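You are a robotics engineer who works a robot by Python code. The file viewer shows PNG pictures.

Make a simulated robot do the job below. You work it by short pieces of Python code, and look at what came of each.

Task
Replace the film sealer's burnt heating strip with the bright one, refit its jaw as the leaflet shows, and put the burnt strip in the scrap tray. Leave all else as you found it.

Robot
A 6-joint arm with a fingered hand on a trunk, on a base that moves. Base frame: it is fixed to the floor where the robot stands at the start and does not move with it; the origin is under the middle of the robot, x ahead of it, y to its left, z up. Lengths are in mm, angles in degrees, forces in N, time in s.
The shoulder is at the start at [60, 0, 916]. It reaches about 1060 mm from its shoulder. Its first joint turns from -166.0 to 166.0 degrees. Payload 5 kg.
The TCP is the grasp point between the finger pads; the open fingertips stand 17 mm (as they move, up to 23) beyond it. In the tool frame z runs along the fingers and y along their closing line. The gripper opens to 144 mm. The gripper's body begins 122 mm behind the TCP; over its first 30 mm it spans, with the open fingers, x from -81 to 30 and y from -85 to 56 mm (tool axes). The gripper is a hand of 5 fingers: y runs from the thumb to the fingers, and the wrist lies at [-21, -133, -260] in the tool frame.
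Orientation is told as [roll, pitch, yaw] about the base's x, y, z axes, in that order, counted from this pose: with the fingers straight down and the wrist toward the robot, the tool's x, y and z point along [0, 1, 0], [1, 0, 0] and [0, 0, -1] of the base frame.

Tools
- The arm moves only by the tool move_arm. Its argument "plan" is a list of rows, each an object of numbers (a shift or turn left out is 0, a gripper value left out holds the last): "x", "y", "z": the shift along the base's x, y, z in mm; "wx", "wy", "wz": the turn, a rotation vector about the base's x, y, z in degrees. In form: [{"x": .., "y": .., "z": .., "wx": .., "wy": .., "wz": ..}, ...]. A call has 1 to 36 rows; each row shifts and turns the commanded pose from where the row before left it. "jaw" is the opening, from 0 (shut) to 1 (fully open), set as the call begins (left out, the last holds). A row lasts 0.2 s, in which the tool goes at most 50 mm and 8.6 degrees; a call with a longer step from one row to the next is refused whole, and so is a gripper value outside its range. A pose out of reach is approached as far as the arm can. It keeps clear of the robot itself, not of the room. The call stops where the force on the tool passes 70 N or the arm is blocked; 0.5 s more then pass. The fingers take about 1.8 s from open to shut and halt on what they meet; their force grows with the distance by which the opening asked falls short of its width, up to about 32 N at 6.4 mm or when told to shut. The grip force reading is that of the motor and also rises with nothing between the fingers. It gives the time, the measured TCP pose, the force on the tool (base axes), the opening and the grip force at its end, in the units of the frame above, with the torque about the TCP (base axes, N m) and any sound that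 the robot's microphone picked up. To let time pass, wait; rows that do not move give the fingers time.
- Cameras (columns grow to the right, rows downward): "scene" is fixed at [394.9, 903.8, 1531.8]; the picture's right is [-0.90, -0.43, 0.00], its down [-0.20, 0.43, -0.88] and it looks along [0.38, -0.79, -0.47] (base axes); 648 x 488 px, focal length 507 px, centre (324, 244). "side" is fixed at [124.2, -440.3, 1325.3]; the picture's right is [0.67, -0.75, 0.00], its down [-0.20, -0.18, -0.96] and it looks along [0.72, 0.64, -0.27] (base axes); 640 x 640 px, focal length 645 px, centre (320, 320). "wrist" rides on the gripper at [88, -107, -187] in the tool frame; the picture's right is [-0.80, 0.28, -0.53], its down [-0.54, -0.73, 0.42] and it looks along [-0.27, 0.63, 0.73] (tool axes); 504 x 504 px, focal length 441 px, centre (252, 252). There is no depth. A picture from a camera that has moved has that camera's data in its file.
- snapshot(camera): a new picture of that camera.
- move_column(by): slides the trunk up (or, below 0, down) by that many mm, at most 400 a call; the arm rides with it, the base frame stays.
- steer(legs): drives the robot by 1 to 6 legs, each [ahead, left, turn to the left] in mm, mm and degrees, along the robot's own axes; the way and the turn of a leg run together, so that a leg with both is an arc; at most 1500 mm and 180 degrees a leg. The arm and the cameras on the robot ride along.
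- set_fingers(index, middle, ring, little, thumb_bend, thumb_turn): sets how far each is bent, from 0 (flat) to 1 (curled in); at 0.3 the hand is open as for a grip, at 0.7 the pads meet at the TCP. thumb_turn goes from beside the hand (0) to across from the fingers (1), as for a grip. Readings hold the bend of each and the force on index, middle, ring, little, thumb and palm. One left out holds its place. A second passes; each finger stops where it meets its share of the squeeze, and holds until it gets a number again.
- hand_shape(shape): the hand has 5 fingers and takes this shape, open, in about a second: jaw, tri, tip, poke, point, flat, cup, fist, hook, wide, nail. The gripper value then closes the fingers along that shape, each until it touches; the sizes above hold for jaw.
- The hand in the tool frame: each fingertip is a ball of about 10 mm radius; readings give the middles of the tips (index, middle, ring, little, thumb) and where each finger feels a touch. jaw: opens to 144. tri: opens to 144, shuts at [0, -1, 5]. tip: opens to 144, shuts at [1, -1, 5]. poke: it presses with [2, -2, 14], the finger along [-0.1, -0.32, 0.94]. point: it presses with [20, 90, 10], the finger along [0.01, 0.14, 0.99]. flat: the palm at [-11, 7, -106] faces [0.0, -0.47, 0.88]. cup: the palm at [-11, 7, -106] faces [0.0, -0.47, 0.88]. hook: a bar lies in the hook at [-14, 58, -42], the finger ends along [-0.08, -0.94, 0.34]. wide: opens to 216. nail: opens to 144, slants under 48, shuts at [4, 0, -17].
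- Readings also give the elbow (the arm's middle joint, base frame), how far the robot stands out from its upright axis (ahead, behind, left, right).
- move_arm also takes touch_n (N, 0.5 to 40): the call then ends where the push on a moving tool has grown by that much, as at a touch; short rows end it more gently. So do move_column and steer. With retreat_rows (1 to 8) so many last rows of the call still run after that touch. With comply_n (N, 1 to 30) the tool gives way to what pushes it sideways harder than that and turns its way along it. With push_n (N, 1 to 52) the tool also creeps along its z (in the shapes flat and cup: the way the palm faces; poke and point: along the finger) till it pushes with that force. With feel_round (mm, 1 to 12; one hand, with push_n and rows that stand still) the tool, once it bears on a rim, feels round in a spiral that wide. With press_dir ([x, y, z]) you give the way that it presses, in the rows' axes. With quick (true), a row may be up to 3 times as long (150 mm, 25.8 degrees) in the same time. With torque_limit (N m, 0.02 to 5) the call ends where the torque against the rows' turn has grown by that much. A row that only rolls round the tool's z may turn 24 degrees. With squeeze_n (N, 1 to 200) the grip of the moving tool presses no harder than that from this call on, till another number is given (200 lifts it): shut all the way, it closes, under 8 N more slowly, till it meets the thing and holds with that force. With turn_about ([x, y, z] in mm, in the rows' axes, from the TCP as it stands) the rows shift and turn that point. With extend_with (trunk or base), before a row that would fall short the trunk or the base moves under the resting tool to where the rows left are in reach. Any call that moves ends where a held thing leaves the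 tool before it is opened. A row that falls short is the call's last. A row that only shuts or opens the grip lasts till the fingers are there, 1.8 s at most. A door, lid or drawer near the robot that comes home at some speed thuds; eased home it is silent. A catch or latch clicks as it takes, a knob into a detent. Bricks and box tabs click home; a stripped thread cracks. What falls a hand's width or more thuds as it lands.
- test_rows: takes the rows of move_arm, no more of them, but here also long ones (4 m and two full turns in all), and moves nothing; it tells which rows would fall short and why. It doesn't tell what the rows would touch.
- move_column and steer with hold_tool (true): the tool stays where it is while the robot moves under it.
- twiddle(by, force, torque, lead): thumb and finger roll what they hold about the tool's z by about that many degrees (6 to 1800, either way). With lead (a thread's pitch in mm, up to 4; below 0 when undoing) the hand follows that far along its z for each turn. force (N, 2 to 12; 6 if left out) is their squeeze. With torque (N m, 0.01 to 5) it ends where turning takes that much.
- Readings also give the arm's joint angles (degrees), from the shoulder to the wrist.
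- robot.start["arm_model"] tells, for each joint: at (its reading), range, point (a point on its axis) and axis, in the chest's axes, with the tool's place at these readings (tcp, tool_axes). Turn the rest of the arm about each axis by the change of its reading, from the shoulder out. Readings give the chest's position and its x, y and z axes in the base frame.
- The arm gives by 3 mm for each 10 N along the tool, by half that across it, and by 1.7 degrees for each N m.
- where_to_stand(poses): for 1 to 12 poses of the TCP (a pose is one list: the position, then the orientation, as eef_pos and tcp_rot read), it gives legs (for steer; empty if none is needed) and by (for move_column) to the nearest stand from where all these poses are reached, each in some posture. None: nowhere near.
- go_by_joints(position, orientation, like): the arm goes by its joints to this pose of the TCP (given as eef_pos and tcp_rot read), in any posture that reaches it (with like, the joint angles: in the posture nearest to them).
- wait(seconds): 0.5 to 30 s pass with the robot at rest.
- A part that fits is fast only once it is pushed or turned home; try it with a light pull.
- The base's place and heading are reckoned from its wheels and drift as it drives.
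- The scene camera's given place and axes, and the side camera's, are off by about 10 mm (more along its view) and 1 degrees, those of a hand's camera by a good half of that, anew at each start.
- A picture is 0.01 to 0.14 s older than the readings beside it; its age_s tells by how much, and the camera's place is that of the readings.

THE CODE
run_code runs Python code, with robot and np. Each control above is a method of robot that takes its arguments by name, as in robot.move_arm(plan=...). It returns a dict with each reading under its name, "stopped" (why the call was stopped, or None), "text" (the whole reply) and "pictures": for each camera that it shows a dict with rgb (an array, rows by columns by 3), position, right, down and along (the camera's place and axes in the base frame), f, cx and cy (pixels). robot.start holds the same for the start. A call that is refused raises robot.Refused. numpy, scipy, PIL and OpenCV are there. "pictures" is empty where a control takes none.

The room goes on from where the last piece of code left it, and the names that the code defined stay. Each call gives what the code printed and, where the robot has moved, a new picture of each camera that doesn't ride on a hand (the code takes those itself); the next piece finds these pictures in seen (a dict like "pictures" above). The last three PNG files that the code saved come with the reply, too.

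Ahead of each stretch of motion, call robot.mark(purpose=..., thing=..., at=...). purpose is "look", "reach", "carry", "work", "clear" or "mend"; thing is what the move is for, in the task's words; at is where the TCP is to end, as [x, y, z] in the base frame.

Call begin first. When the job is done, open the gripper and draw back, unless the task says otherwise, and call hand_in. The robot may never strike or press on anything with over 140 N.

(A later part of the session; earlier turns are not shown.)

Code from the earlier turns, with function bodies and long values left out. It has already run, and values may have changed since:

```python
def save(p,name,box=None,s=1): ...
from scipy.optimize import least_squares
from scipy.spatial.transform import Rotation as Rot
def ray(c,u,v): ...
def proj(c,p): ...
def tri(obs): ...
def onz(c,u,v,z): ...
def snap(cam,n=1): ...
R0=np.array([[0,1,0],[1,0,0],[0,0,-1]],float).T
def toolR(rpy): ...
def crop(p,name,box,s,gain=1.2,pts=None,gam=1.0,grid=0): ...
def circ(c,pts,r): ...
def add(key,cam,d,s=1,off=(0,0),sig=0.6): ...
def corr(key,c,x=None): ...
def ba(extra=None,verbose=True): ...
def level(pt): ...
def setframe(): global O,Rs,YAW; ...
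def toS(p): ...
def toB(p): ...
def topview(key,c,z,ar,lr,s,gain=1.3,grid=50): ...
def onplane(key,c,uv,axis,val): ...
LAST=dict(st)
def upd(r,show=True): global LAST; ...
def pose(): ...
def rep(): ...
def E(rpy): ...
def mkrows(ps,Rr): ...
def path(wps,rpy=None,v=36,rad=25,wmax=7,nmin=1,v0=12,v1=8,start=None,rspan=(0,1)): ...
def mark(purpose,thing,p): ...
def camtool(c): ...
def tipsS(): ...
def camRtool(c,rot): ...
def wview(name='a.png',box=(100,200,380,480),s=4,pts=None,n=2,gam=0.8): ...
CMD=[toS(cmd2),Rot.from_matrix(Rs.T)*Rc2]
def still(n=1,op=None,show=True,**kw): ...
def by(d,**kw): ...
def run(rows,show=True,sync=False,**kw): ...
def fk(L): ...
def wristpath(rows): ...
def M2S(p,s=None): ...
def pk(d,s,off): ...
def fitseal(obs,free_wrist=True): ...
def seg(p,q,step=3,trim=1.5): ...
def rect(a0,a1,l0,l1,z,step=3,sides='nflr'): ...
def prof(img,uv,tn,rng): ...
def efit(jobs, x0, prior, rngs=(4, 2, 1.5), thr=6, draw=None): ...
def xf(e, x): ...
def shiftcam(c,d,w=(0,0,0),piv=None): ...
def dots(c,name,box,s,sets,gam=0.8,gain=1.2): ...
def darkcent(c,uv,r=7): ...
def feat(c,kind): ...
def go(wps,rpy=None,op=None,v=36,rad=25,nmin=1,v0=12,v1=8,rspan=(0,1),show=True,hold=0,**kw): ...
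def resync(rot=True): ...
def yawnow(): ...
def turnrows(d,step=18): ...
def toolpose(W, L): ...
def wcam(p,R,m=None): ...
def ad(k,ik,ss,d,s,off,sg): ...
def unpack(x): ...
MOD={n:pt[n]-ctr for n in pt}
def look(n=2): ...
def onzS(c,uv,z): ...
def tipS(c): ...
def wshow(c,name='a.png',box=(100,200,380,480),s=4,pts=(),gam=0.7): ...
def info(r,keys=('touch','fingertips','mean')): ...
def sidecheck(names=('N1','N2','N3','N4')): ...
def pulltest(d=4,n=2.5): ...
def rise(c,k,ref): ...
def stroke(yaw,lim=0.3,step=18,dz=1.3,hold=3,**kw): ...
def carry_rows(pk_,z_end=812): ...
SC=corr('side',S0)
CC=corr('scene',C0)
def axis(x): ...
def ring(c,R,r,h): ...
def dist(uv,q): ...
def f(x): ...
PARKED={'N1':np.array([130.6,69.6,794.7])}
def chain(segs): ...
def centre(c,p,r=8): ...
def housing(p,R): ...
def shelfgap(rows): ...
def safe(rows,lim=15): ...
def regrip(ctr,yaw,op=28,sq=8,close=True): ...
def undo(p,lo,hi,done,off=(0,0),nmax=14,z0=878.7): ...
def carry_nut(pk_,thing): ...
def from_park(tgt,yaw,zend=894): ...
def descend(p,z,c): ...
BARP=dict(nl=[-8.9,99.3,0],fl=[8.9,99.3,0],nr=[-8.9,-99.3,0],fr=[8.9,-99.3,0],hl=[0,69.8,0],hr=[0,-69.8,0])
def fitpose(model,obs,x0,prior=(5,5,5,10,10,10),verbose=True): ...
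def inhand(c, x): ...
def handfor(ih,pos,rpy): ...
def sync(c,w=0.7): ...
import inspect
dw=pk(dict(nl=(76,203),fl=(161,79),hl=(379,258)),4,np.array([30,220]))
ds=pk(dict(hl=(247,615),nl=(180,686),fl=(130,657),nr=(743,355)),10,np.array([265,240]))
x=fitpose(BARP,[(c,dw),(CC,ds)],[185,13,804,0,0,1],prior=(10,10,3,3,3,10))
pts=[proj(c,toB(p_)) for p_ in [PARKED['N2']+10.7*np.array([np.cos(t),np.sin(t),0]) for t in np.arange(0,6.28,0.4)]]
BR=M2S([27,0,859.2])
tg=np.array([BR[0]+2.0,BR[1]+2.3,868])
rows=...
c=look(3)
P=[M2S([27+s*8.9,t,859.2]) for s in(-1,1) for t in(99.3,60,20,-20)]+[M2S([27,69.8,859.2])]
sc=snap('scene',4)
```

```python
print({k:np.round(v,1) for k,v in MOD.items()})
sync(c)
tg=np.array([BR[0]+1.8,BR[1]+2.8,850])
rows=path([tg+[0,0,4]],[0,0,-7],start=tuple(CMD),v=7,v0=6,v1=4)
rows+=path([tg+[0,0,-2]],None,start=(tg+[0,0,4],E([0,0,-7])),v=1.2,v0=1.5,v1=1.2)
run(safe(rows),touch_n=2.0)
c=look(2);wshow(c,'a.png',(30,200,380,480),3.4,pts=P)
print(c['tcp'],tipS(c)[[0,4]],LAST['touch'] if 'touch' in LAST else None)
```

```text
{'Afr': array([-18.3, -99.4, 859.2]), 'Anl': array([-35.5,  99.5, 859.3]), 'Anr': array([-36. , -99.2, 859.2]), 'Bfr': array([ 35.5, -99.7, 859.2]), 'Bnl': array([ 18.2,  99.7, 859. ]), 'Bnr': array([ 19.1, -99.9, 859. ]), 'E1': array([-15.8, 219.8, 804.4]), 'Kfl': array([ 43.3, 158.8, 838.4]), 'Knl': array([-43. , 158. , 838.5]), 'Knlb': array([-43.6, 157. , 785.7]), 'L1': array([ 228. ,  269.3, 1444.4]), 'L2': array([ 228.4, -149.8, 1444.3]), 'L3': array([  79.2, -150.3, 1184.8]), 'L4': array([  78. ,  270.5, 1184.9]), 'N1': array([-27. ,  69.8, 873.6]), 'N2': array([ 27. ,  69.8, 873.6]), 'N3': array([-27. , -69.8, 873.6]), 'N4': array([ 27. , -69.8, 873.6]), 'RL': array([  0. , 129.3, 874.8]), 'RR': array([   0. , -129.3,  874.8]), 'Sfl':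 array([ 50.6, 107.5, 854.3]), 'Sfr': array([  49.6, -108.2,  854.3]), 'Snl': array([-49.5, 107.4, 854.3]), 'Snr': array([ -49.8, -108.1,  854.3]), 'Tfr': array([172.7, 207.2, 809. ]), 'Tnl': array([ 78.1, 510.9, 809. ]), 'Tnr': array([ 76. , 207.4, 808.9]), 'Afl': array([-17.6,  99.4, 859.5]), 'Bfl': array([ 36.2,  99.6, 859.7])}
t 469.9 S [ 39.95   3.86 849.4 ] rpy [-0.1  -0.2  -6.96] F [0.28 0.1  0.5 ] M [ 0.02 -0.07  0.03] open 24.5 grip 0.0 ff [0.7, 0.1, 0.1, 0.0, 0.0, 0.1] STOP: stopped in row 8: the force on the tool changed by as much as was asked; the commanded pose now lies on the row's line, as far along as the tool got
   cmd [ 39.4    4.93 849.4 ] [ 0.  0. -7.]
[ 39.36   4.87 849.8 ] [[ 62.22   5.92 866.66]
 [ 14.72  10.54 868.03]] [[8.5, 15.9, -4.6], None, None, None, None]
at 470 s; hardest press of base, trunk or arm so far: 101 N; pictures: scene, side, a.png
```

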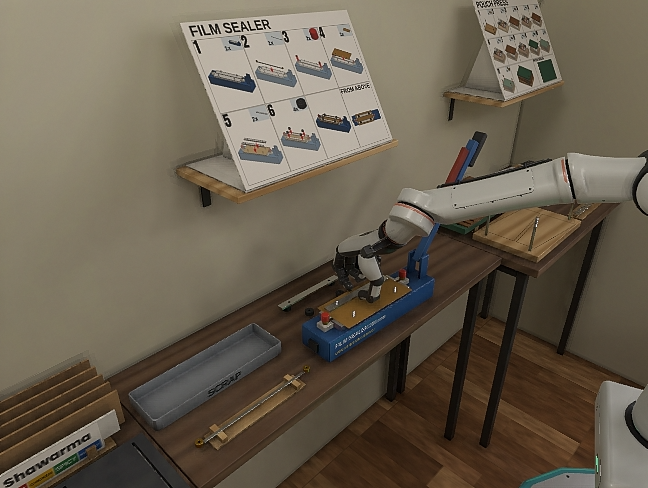

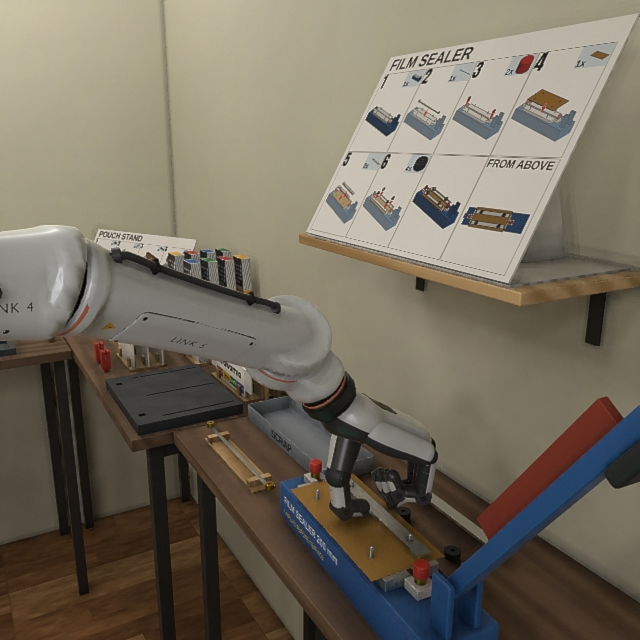

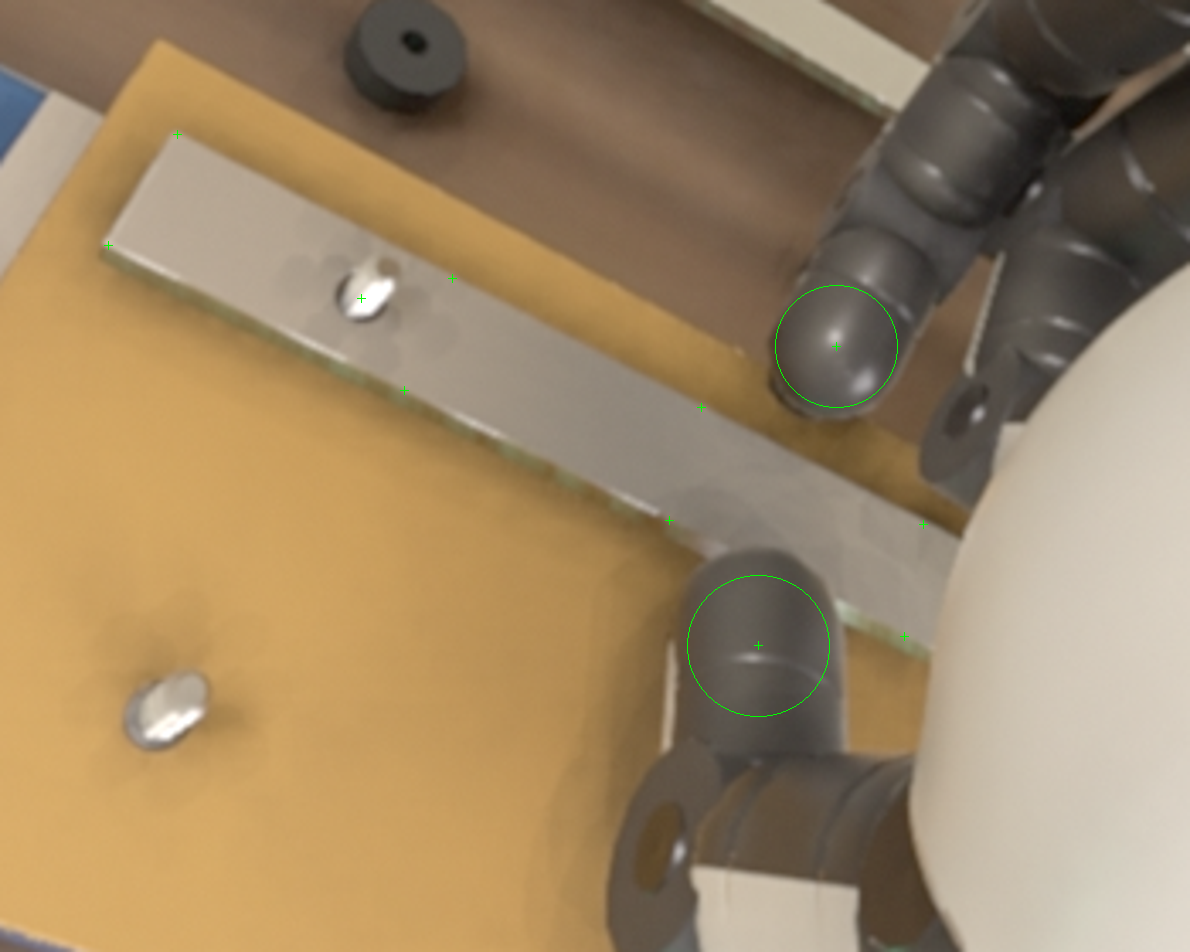

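```python
still(2,op=0,squeeze_n=6,push_n=2)
print(LAST['touch'],LAST['fingertips'][0],LAST['fingertips'][4])
mark('carry','clamp bar',[131.8,16,788.5])
p0=CMD[0].copy()
rows=path([p0+[0,0,20]],None,start=tuple(CMD),v=5,v0=2.5,v1=5)
run(safe(rows),squeeze_n=9)
c=look(2);Bh=c;wshow(c,'a.png',(30,200,380,480),3.4)
sc=snap('scene',4);crop(sc,'b.png',(315,255,415,335),10,gam=0.7)
print(c['tcp'],LAST['touch'])
```

```text
t 471.8 S [ 40.14   3.92 849.8 ] rpy [-0.1  -0.2  -6.96] F [-1.04 -0.04  2.9 ] M [ 0.04 -0.01  0.01] open 10.2 grip 5.4 ff [4.6, 0.1, 0.1, 0.1, 5.8, 0.0] STOP: None
   cmd [ 39.4    4.93 849.8 ] [ 0.  0. -7.]
[[-1.4, 7.5, -7.6], None, None, None, [0.2, -11.4, -8.7]] [5.6, 14.0, -16.3] [3.0, -19.1, -17.5]
t 473.3 S [ 39.01   2.9  867.3 ] rpy [-0.1  -0.2  -6.96] F [ 0.66 -0.09 -0.8 ] M [-0.04  0.01 -0.03] open 9.1 grip 9.1 ff [7.8, 0.1, 0.0, 0.0, 8.0, 0.0] STOP: None
   cmd [ 39.4    4.93 869.8 ] [ 0.  0. -7.]
[ 38.94   3.25 867.27] [[-1.1, 6.8, -7.0], None, None, None, [-2.0, -10.2, -7.0]]
at 473 s; hardest press of base, trunk or arm so far: 101 N; pictures: scene, side, a.png, b.png
```

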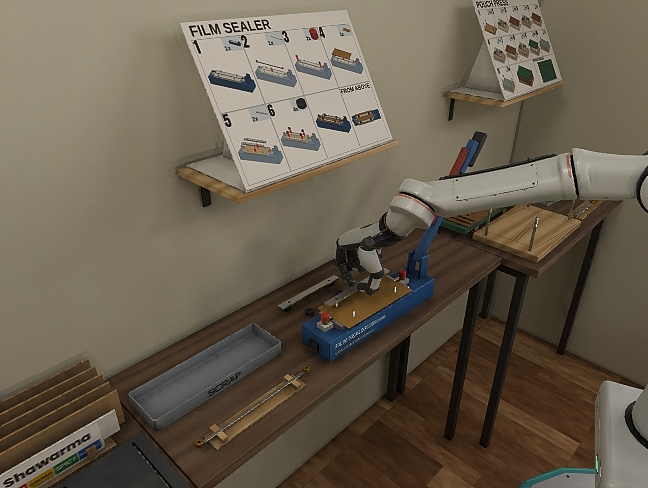

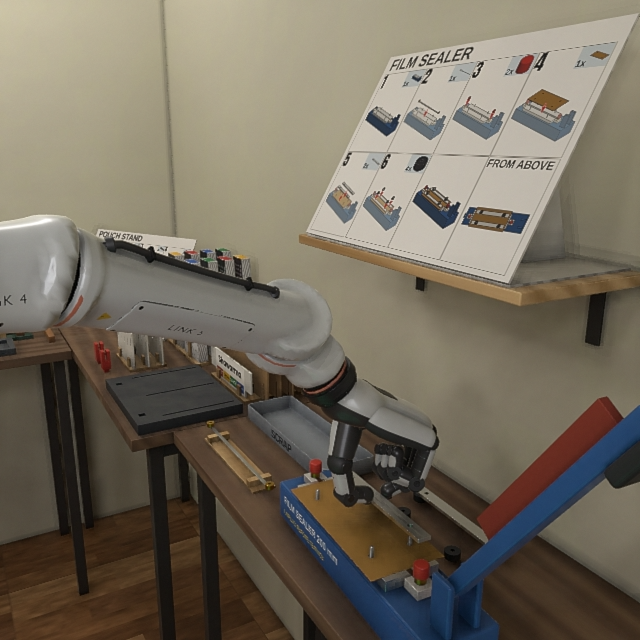

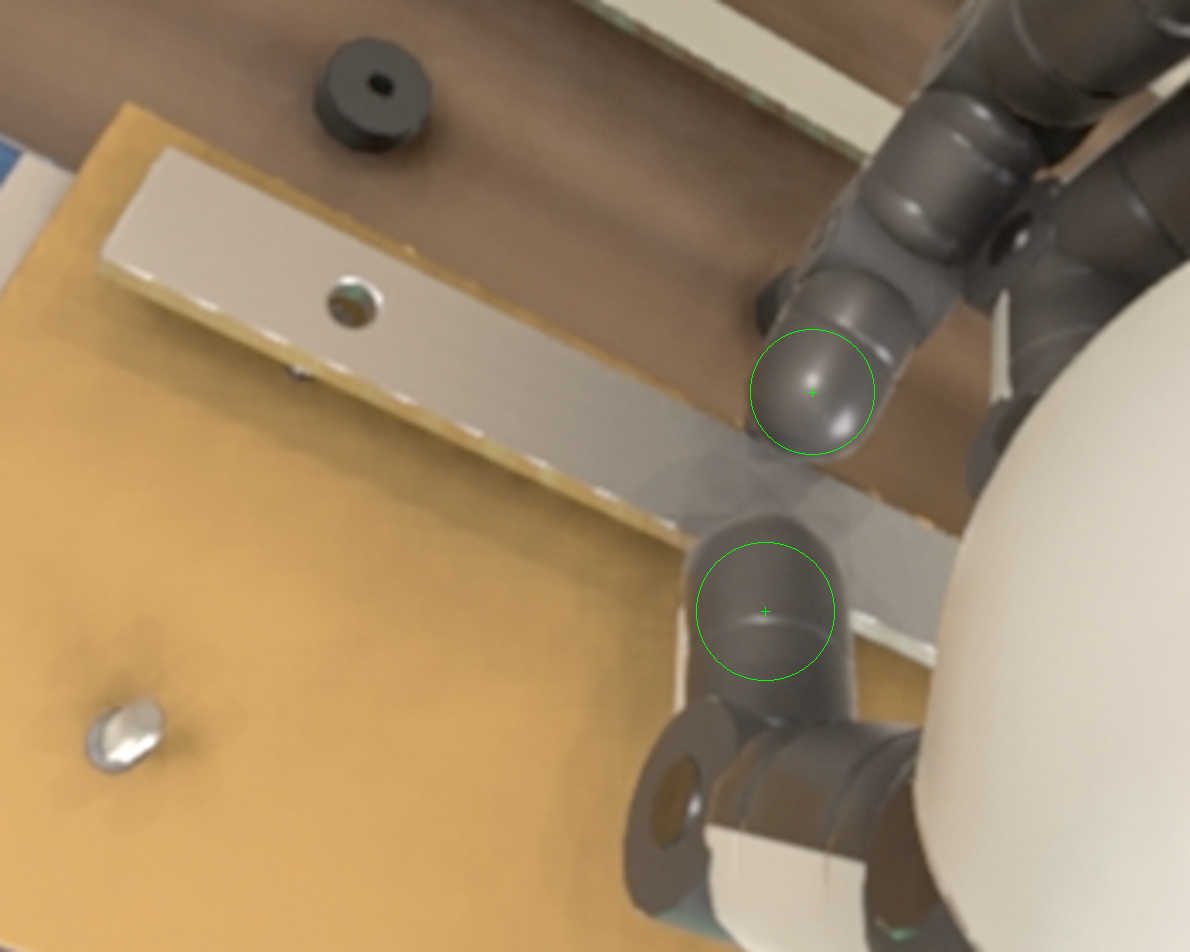

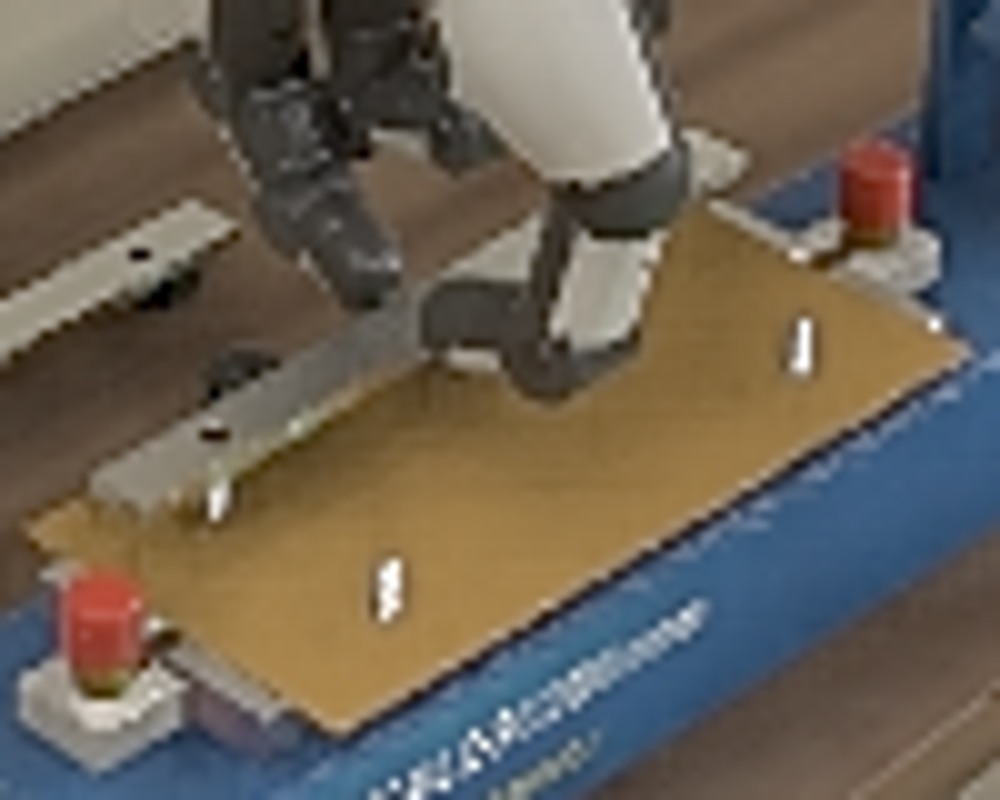

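```python
sync(c,0.9)
dw=pk(dict(nl=(101,257),fl=(167,146),hl=(356,302)),3.4,np.array([30,200]))
ds=pk(dict(hl=(213,434),nl=(140,510),fl=(88,482),nr=(750,160)),10,np.array([315,255]))
x=fitpose(BARP,[(c,dw),(CC,ds)],[37,2,876,0,0,-3],prior=(10,10,3,3,3,10))
ih=inhand(c,x);print(c['tcp'],ih[0],ih[1].as_euler('xyz',degrees=True))
sd=snap('side',4);crop(sd,'a.png',(290,350,450,530),6,gam=0.7)
crop(sc,'b.png',(320,200,430,310),9,gam=0.7)
```

```text
pose [ 38.     0.85 875.75  -2.54  -0.28  -3.03] res [ 0.1 -0.4  0.5 -0.  -1.2  0.3  0.2  0.3  0.7  0.1  0.5 -0.6 -1.  -0.4]
[ 38.94   3.25 867.27] [-0.62 -2.51  8.48] [-2.42 -0.15  4.  ]
at 473 s; hardest press of base, trunk or arm so far: 101 N; pictures: a.png, b.png
```

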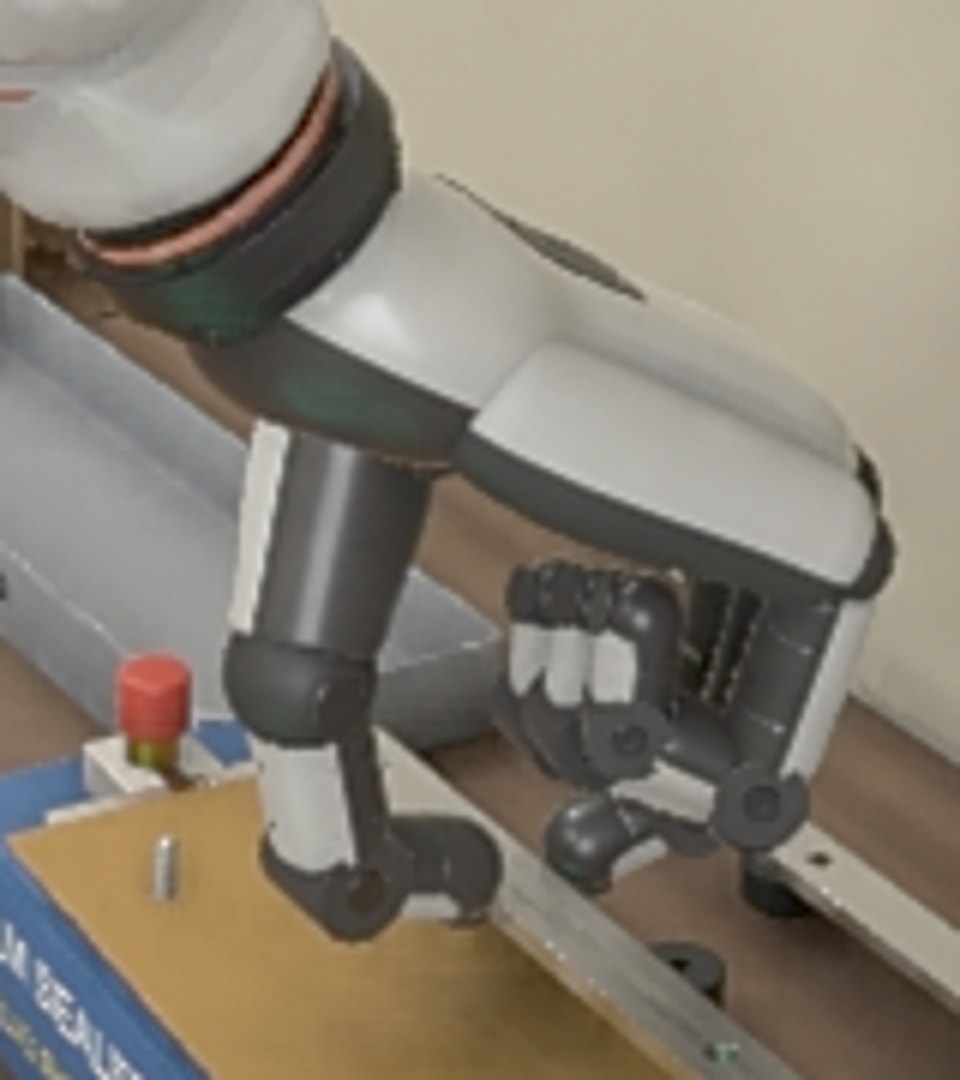

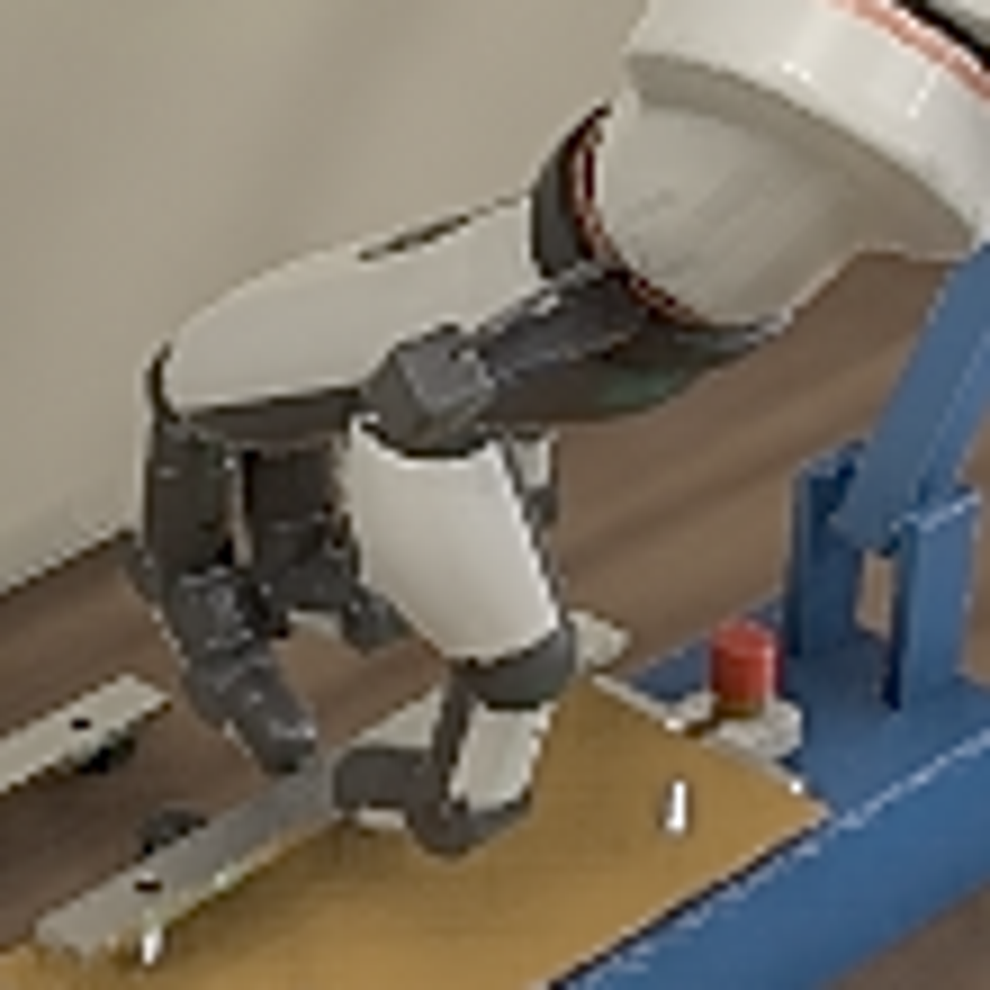

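```python
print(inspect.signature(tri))
def tri2(obs):
    def f(p): return np.concatenate([proj(cam,toB(p))-np.array(uv) for cam,uv in obs])
    s=least_squares(f,[30,0,880]);return s.x,np.abs(s.fun).max()
Rh=Rot.from_matrix(Rs.T@c['R']@R0.T)
for n,(a,b) in dict(mcp=((298,685),(512,655)),ip=((325,880),(480,810)),idxpip=((700,760),(165,570))).items():
    p,e=tri2([(SC,np.array(a)/6+[290,350]),(CC,np.array(b)/9+[320,200])]);print(n,Rh.inv().apply(p-c['tcp']),e)
print(np.linalg.norm(SC['position']-toB(c['tcp']))/SC['f']/6*150)
```

```text
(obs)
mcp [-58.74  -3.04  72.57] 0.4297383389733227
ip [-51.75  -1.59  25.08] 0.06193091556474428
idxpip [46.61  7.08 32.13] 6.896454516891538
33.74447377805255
at 473 s; hardest press of base, trunk or arm so far: 101 N; pictures: none, as the robot has not moved
```

```python
def onplane(cam,uv,c,x=6):
    Rh=Rot.from_matrix(Rs.T@c['R']@R0.T)
    def f(q): return proj(cam,toB(c['tcp']+Rh.apply([q[0],x,q[1]])))-np.array(uv)
    return least_squares(f,[20,20]).x
for uv in [(285,742),(240,700),(205,665),(175,600),(185,480),(170,400)]:
    print('scene',uv,onplane(CC,np.array(uv)/9+[320,200],c,6))
for uv in [(812,392),(860,315),(905,240),(950,150),(1050,40)]:
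    print('wrist',uv,onplane(c,np.array(uv)/3.4+[30,200],c,6))
print('side',[onplane(SC,np.array(uv)/6+[290,350],c,6) for uv in [(585,835),(650,820),(690,835)]])
print('little pip',onplane(SC,np.array((762,805))/6+[290,350],c,-62),onplane(SC,np.array((630,742))/6+[290,350],c,-62))
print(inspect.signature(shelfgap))
```

```text
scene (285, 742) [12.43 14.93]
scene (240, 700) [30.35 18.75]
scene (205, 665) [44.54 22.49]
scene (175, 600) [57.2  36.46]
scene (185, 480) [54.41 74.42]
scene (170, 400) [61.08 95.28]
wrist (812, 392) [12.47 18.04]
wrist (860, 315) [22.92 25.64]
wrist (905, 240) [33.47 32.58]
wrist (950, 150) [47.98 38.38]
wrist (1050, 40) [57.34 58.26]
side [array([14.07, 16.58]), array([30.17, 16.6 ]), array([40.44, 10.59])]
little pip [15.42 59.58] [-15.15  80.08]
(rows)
at 473 s; hardest press of base, trunk or arm so far: 101 N; pictures: none, as the robot has not moved
```

```python
Rh=Rot.from_matrix(Rs.T@c['R']@R0.T)
def H(y,x,u): return toB(c['tcp']+Rh.apply([y,x,u]))
def caps(cam,L):
    o=[]
    for (y,x,u,r) in L: o+=circ(cam,H(y,x,u)[None],r)
    return o
L=[(13.5,5.5,16.5,9.5),(33,9,27,9.5),(55,13,43,11),(-58.7,-3,72.6,14),(-51.7,-1.6,25,13)]
sd=snap('side',8);sc=snap('scene',8)
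S2=dict(SC,rgb=sd['rgb']);C2=dict(CC,rgb=sc['rgb'])
crop(S2,'a.png',(320,440,440,515),10,gam=0.6,pts=caps(SC,L))
crop(C2,'b.png',(325,240,395,300),15,gam=0.6,pts=caps(CC,L))
crop(c,'c.png',(200,170,400,480),3.5,gam=0.6,pts=caps(c,L))
```

```text
at 473 s; hardest press of base, trunk or arm so far: 101 N; pictures: a.png, b.png, c.png
```

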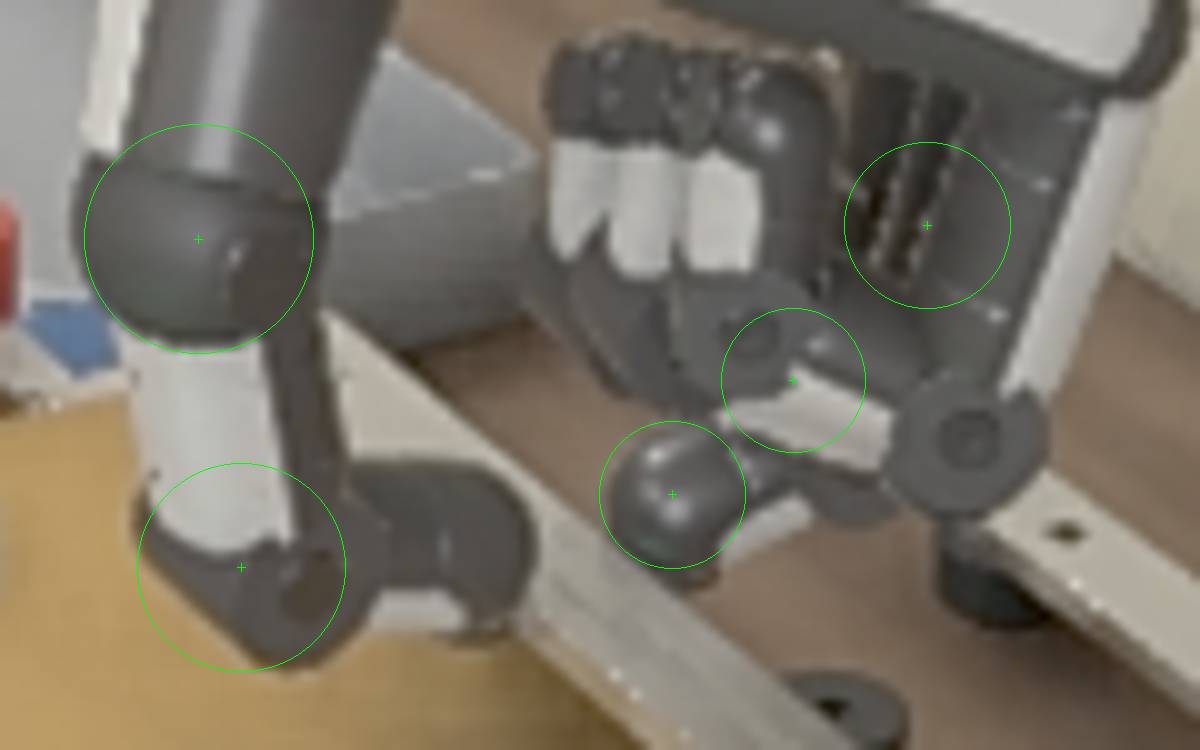

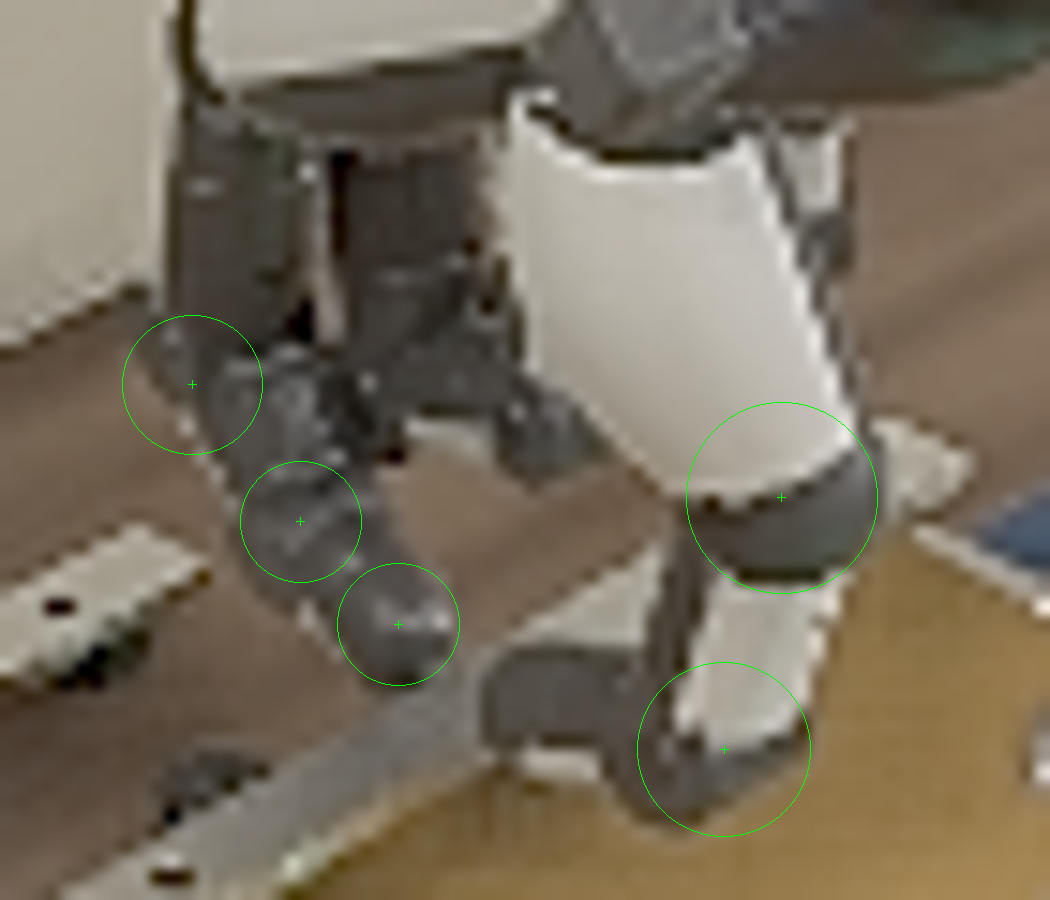

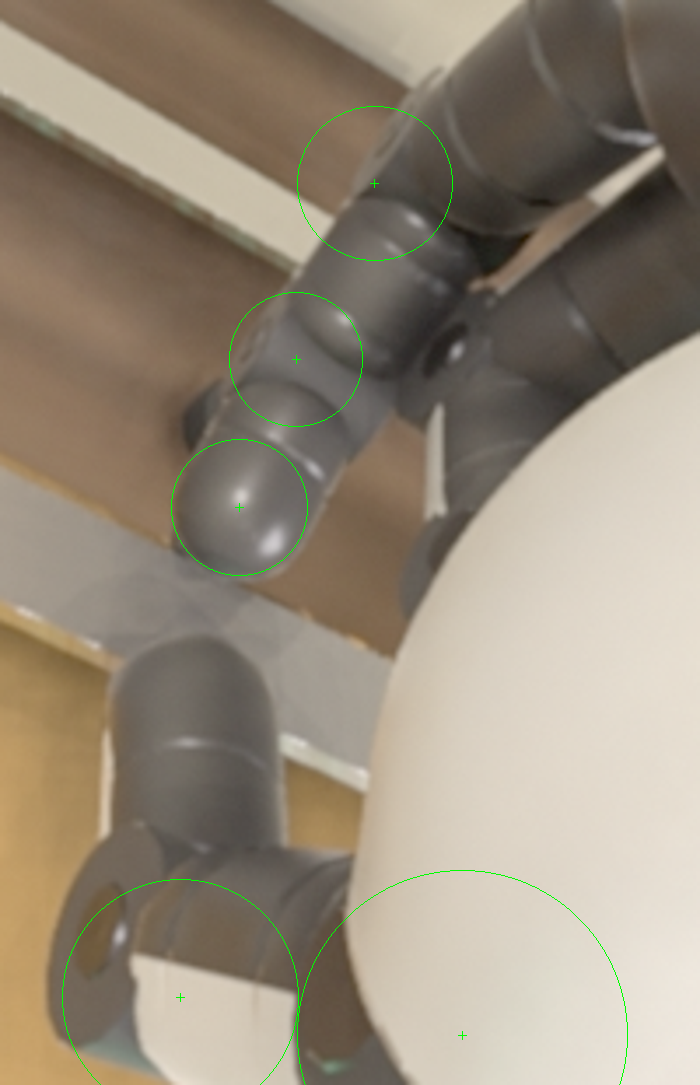

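```python
p,rpy=handfor(ih,[133.0,14.3,799.8],[0,1.5,-0.4]);print(p,rpy)
PN=p.copy();RN=rpy.copy()
rows=chain([([[60,6,878],[p[0]+2,p[1],876],[p[0]+2,p[1],835],p+[0,0,9]],rpy,dict(v=20,v0=6,v1=5,rad=18,rspan=(0,0.7)))])+[dict(x=0)]
print(len(rows),shelfgap(rows).min())
run(safe(rows),squeeze_n=9)
c=look(2);Bh=c
pts=[proj(c,toB(p_)) for p_ in [PARKED['N1']+10.7*np.array([np.cos(t),np.sin(t),0]) for t in np.arange(0,6.28,0.4)]]
crop(c,'a.png',(30,190,330,450),4,gam=0.6,pts=pts)
sc=snap('scene',4);crop(sc,'b.png',(275,245,375,335),10,gam=0.7)
sd=snap('side',4);crop(sd,'c.png',(360,460,490,580),8,gam=0.7)
```

```text
[133.57  17.11 791.41] [ 2.3   1.82 -4.39]
13 19.06098748036014
t 476.0 S [134.06  16.94 799.3 ] rpy [ 2.3   1.9  -4.46] F [ 0.03 -0.09 -0.4 ] M [-0.01 -0.04 -0.02] open 9.1 grip 8.7 ff [7.9, 0.0, 0.0, 0.1, 7.9, 0.0] STOP: None
   cmd [133.57  17.11 800.41] [ 2.3   1.82 -4.39]
at 476 s; hardest press of base, trunk or arm so far: 101 N; pictures: scene, side, a.png, b.png, c.png
```

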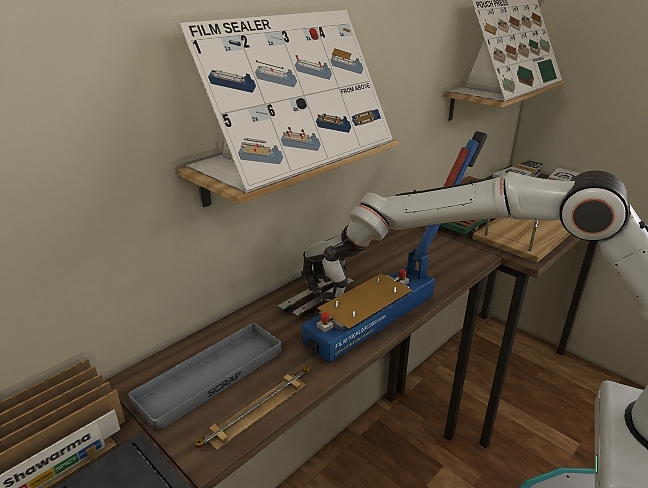

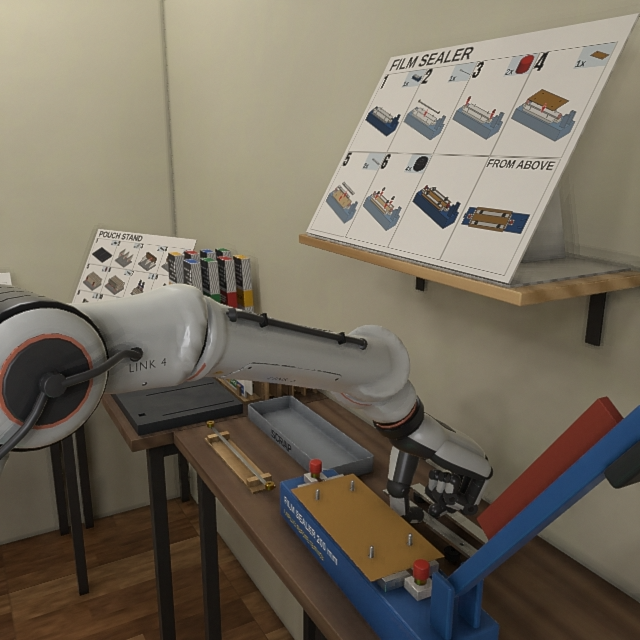

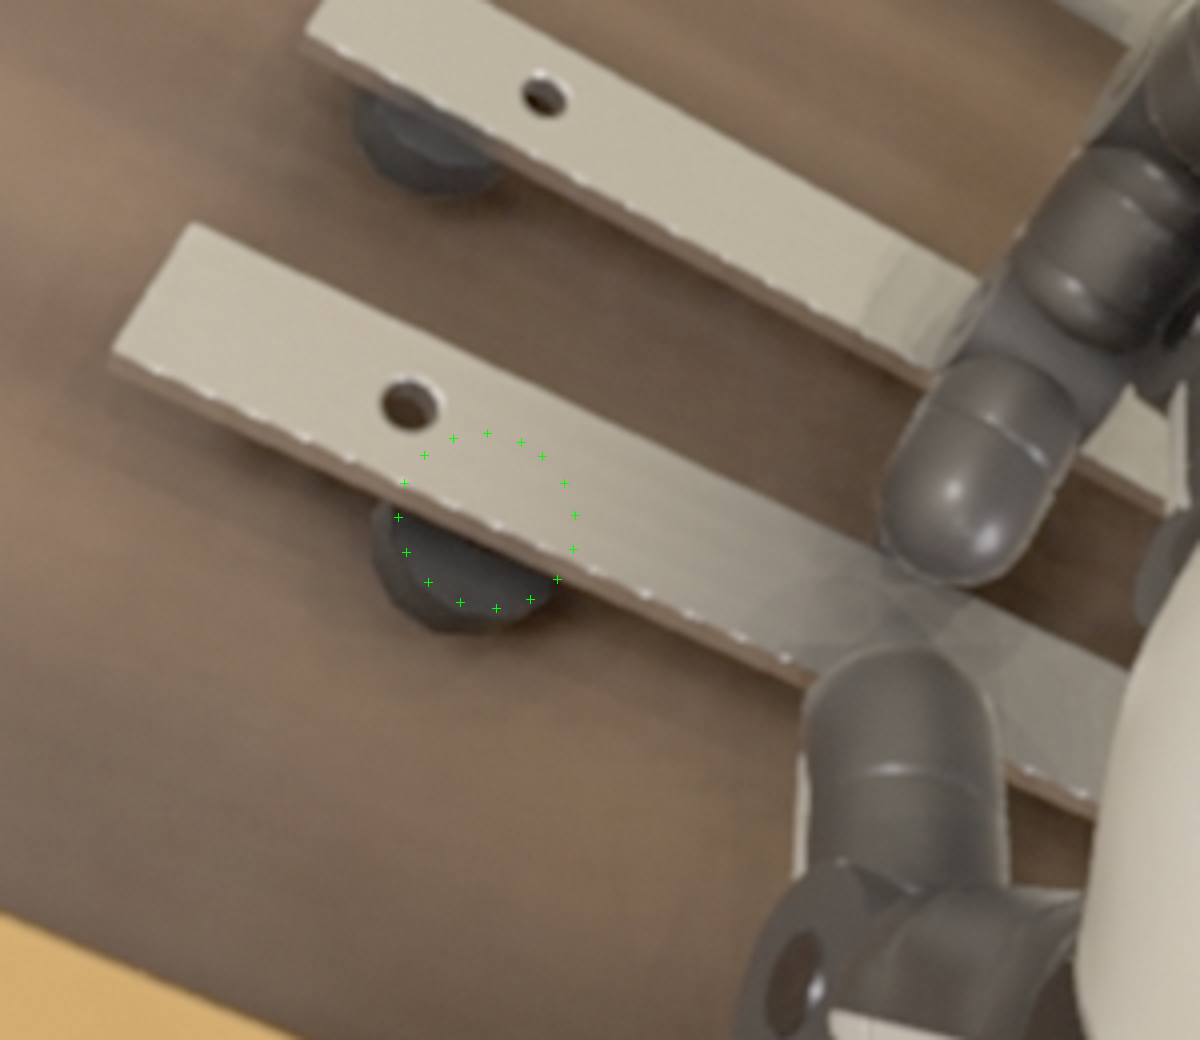

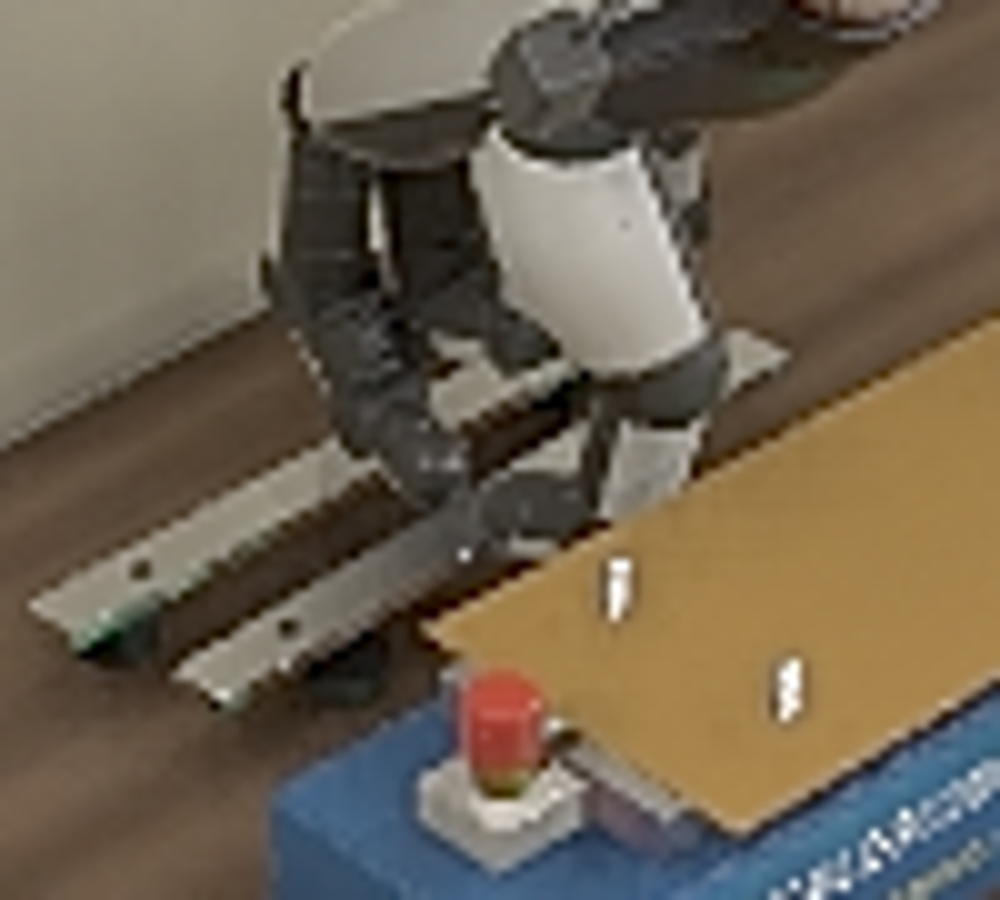

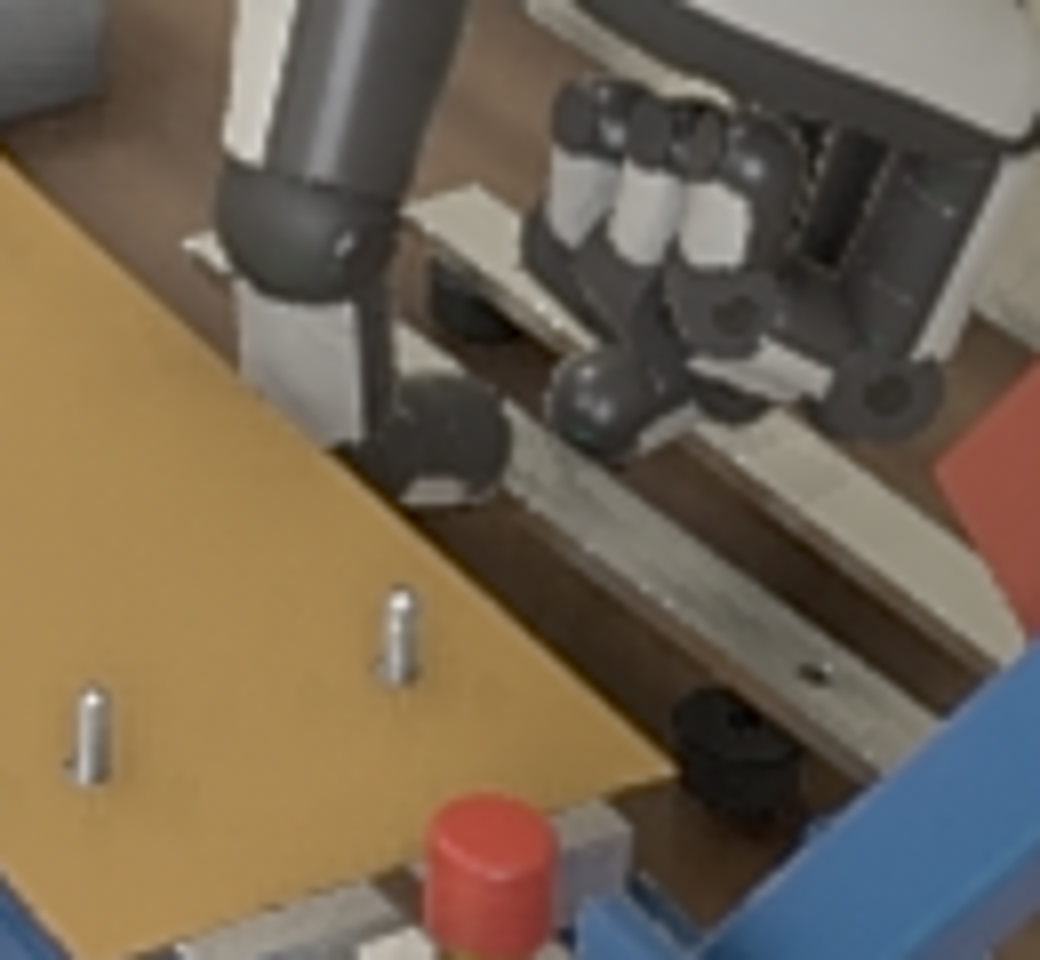

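```python
dw=pk(dict(nl=(111,347),fl=(192,221),hl=(413,402)),4,np.array([30,190]))
ds=pk(dict(hl=(290,628),nl=(222,703),fl=(172,678),nr=(790,355)),10,np.array([275,245]))
dd=pk(dict(hr=(817,672),nl=(185,243)),8,np.array([360,460]))
x=fitpose(BARP,[(c,dw),(CC,ds),(SC,dd)],[133,14,808,0,1.5,0],prior=(10,10,3,3,3,10))
ih=inhand(c,x);print(c['tcp'],ih[0],ih[1].as_euler('xyz',degrees=True))
print(handfor(ih,[133.0,14.3,799.8],[0,1.5,-0.4]))
BARF=fitpose(BARP,[(c,pk(dict(nl=(305,31),hl=(547,94)),4,np.array([30,190]))),(CC,pk(dict(hl=(141,568),fl=(28,604)),10,np.array([275,245])))],[185,14,799.8,0,0,0],prior=(10,10,.3,.2,.2,10))
```

```text
pose [132.67  15.36 809.66  -2.08   2.57  -1.02] res [ 0.3  0.2  0.2 -0.  -1.4 -0.1 -0.1  0.2  0.1 -0.3  0.1 -0.8 -0.2 -0.3 -0.1  0.1  0.  -0. ]
[134.21  17.82 799.72] [-1.68 -2.17  9.98] [-4.51  0.79  3.38]
(array([134.71,  17.13, 789.99]), array([ 4.46,  0.98, -3.83]))
pose [185.65  15.59 799.78  -0.03  -0.    -0.06] res [ 0.3  0.1 -0.5 -0.1  0.2 -0.1  0.2 -0.2]
at 476 s; hardest press of base, trunk or arm so far: 101 N; pictures: none, as the robot has not moved
```

```python
sync(c)
rows=path([[134.2,17.2,793]],[3.3,1.5,-4.0],start=tuple(CMD),v=3.5,v0=3.5,v1=3)
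rows+=path([[134.2,17.2,786.5]],None,start=(np.array([134.2,17.2,793]),E([3.3,1.5,-4.0])),v=1.0,v0=1.2,v1=1.0)
run(rows,touch_n=1.0,squeeze_n=9)
c=look(2);Bh=c;print(c['tcp'],LAST['touch'])
pts=[proj(c,toB(p_)) for p_ in [PARKED['N1']+10.7*np.array([np.cos(t),np.sin(t),0]) for t in np.arange(0,6.28,0.4)]]
pts+=[proj(c,toB(BARF[:3]+E(BARF[3:]).apply(BARP[k]))) for k in ('nl','hl')]
crop(c,'a.png',(30,170,330,450),4,gam=0.6,pts=pts)
sd=snap('side',4);crop(sd,'c.png',(360,460,490,580),8,gam=0.7)
```

```text
t 478.5 S [134.42  16.22 789.7 ] rpy [ 3.3   1.7  -3.86] F [-0.01  0.95  0.6 ] M [ 0.03 -0.01 -0.02] open 9.1 grip 9.1 ff [8.1, 0.0, 0.1, 0.1, 8.2, 0.1] STOP: stopped in row 10: the force on the tool changed by as much as was asked; the commanded pose now lies on the row's line, as far along as the tool got
   cmd [134.2  17.2 789.7] [ 3.3  1.5 -4. ]
[133.73  16.78 790.05] [[-1.3, 7.5, -6.7], None, None, None, [-2.1, -10.8, -7.1]]
at 478 s; hardest press of base, trunk or arm so far: 101 N; pictures: scene, side, a.png, c.png
```

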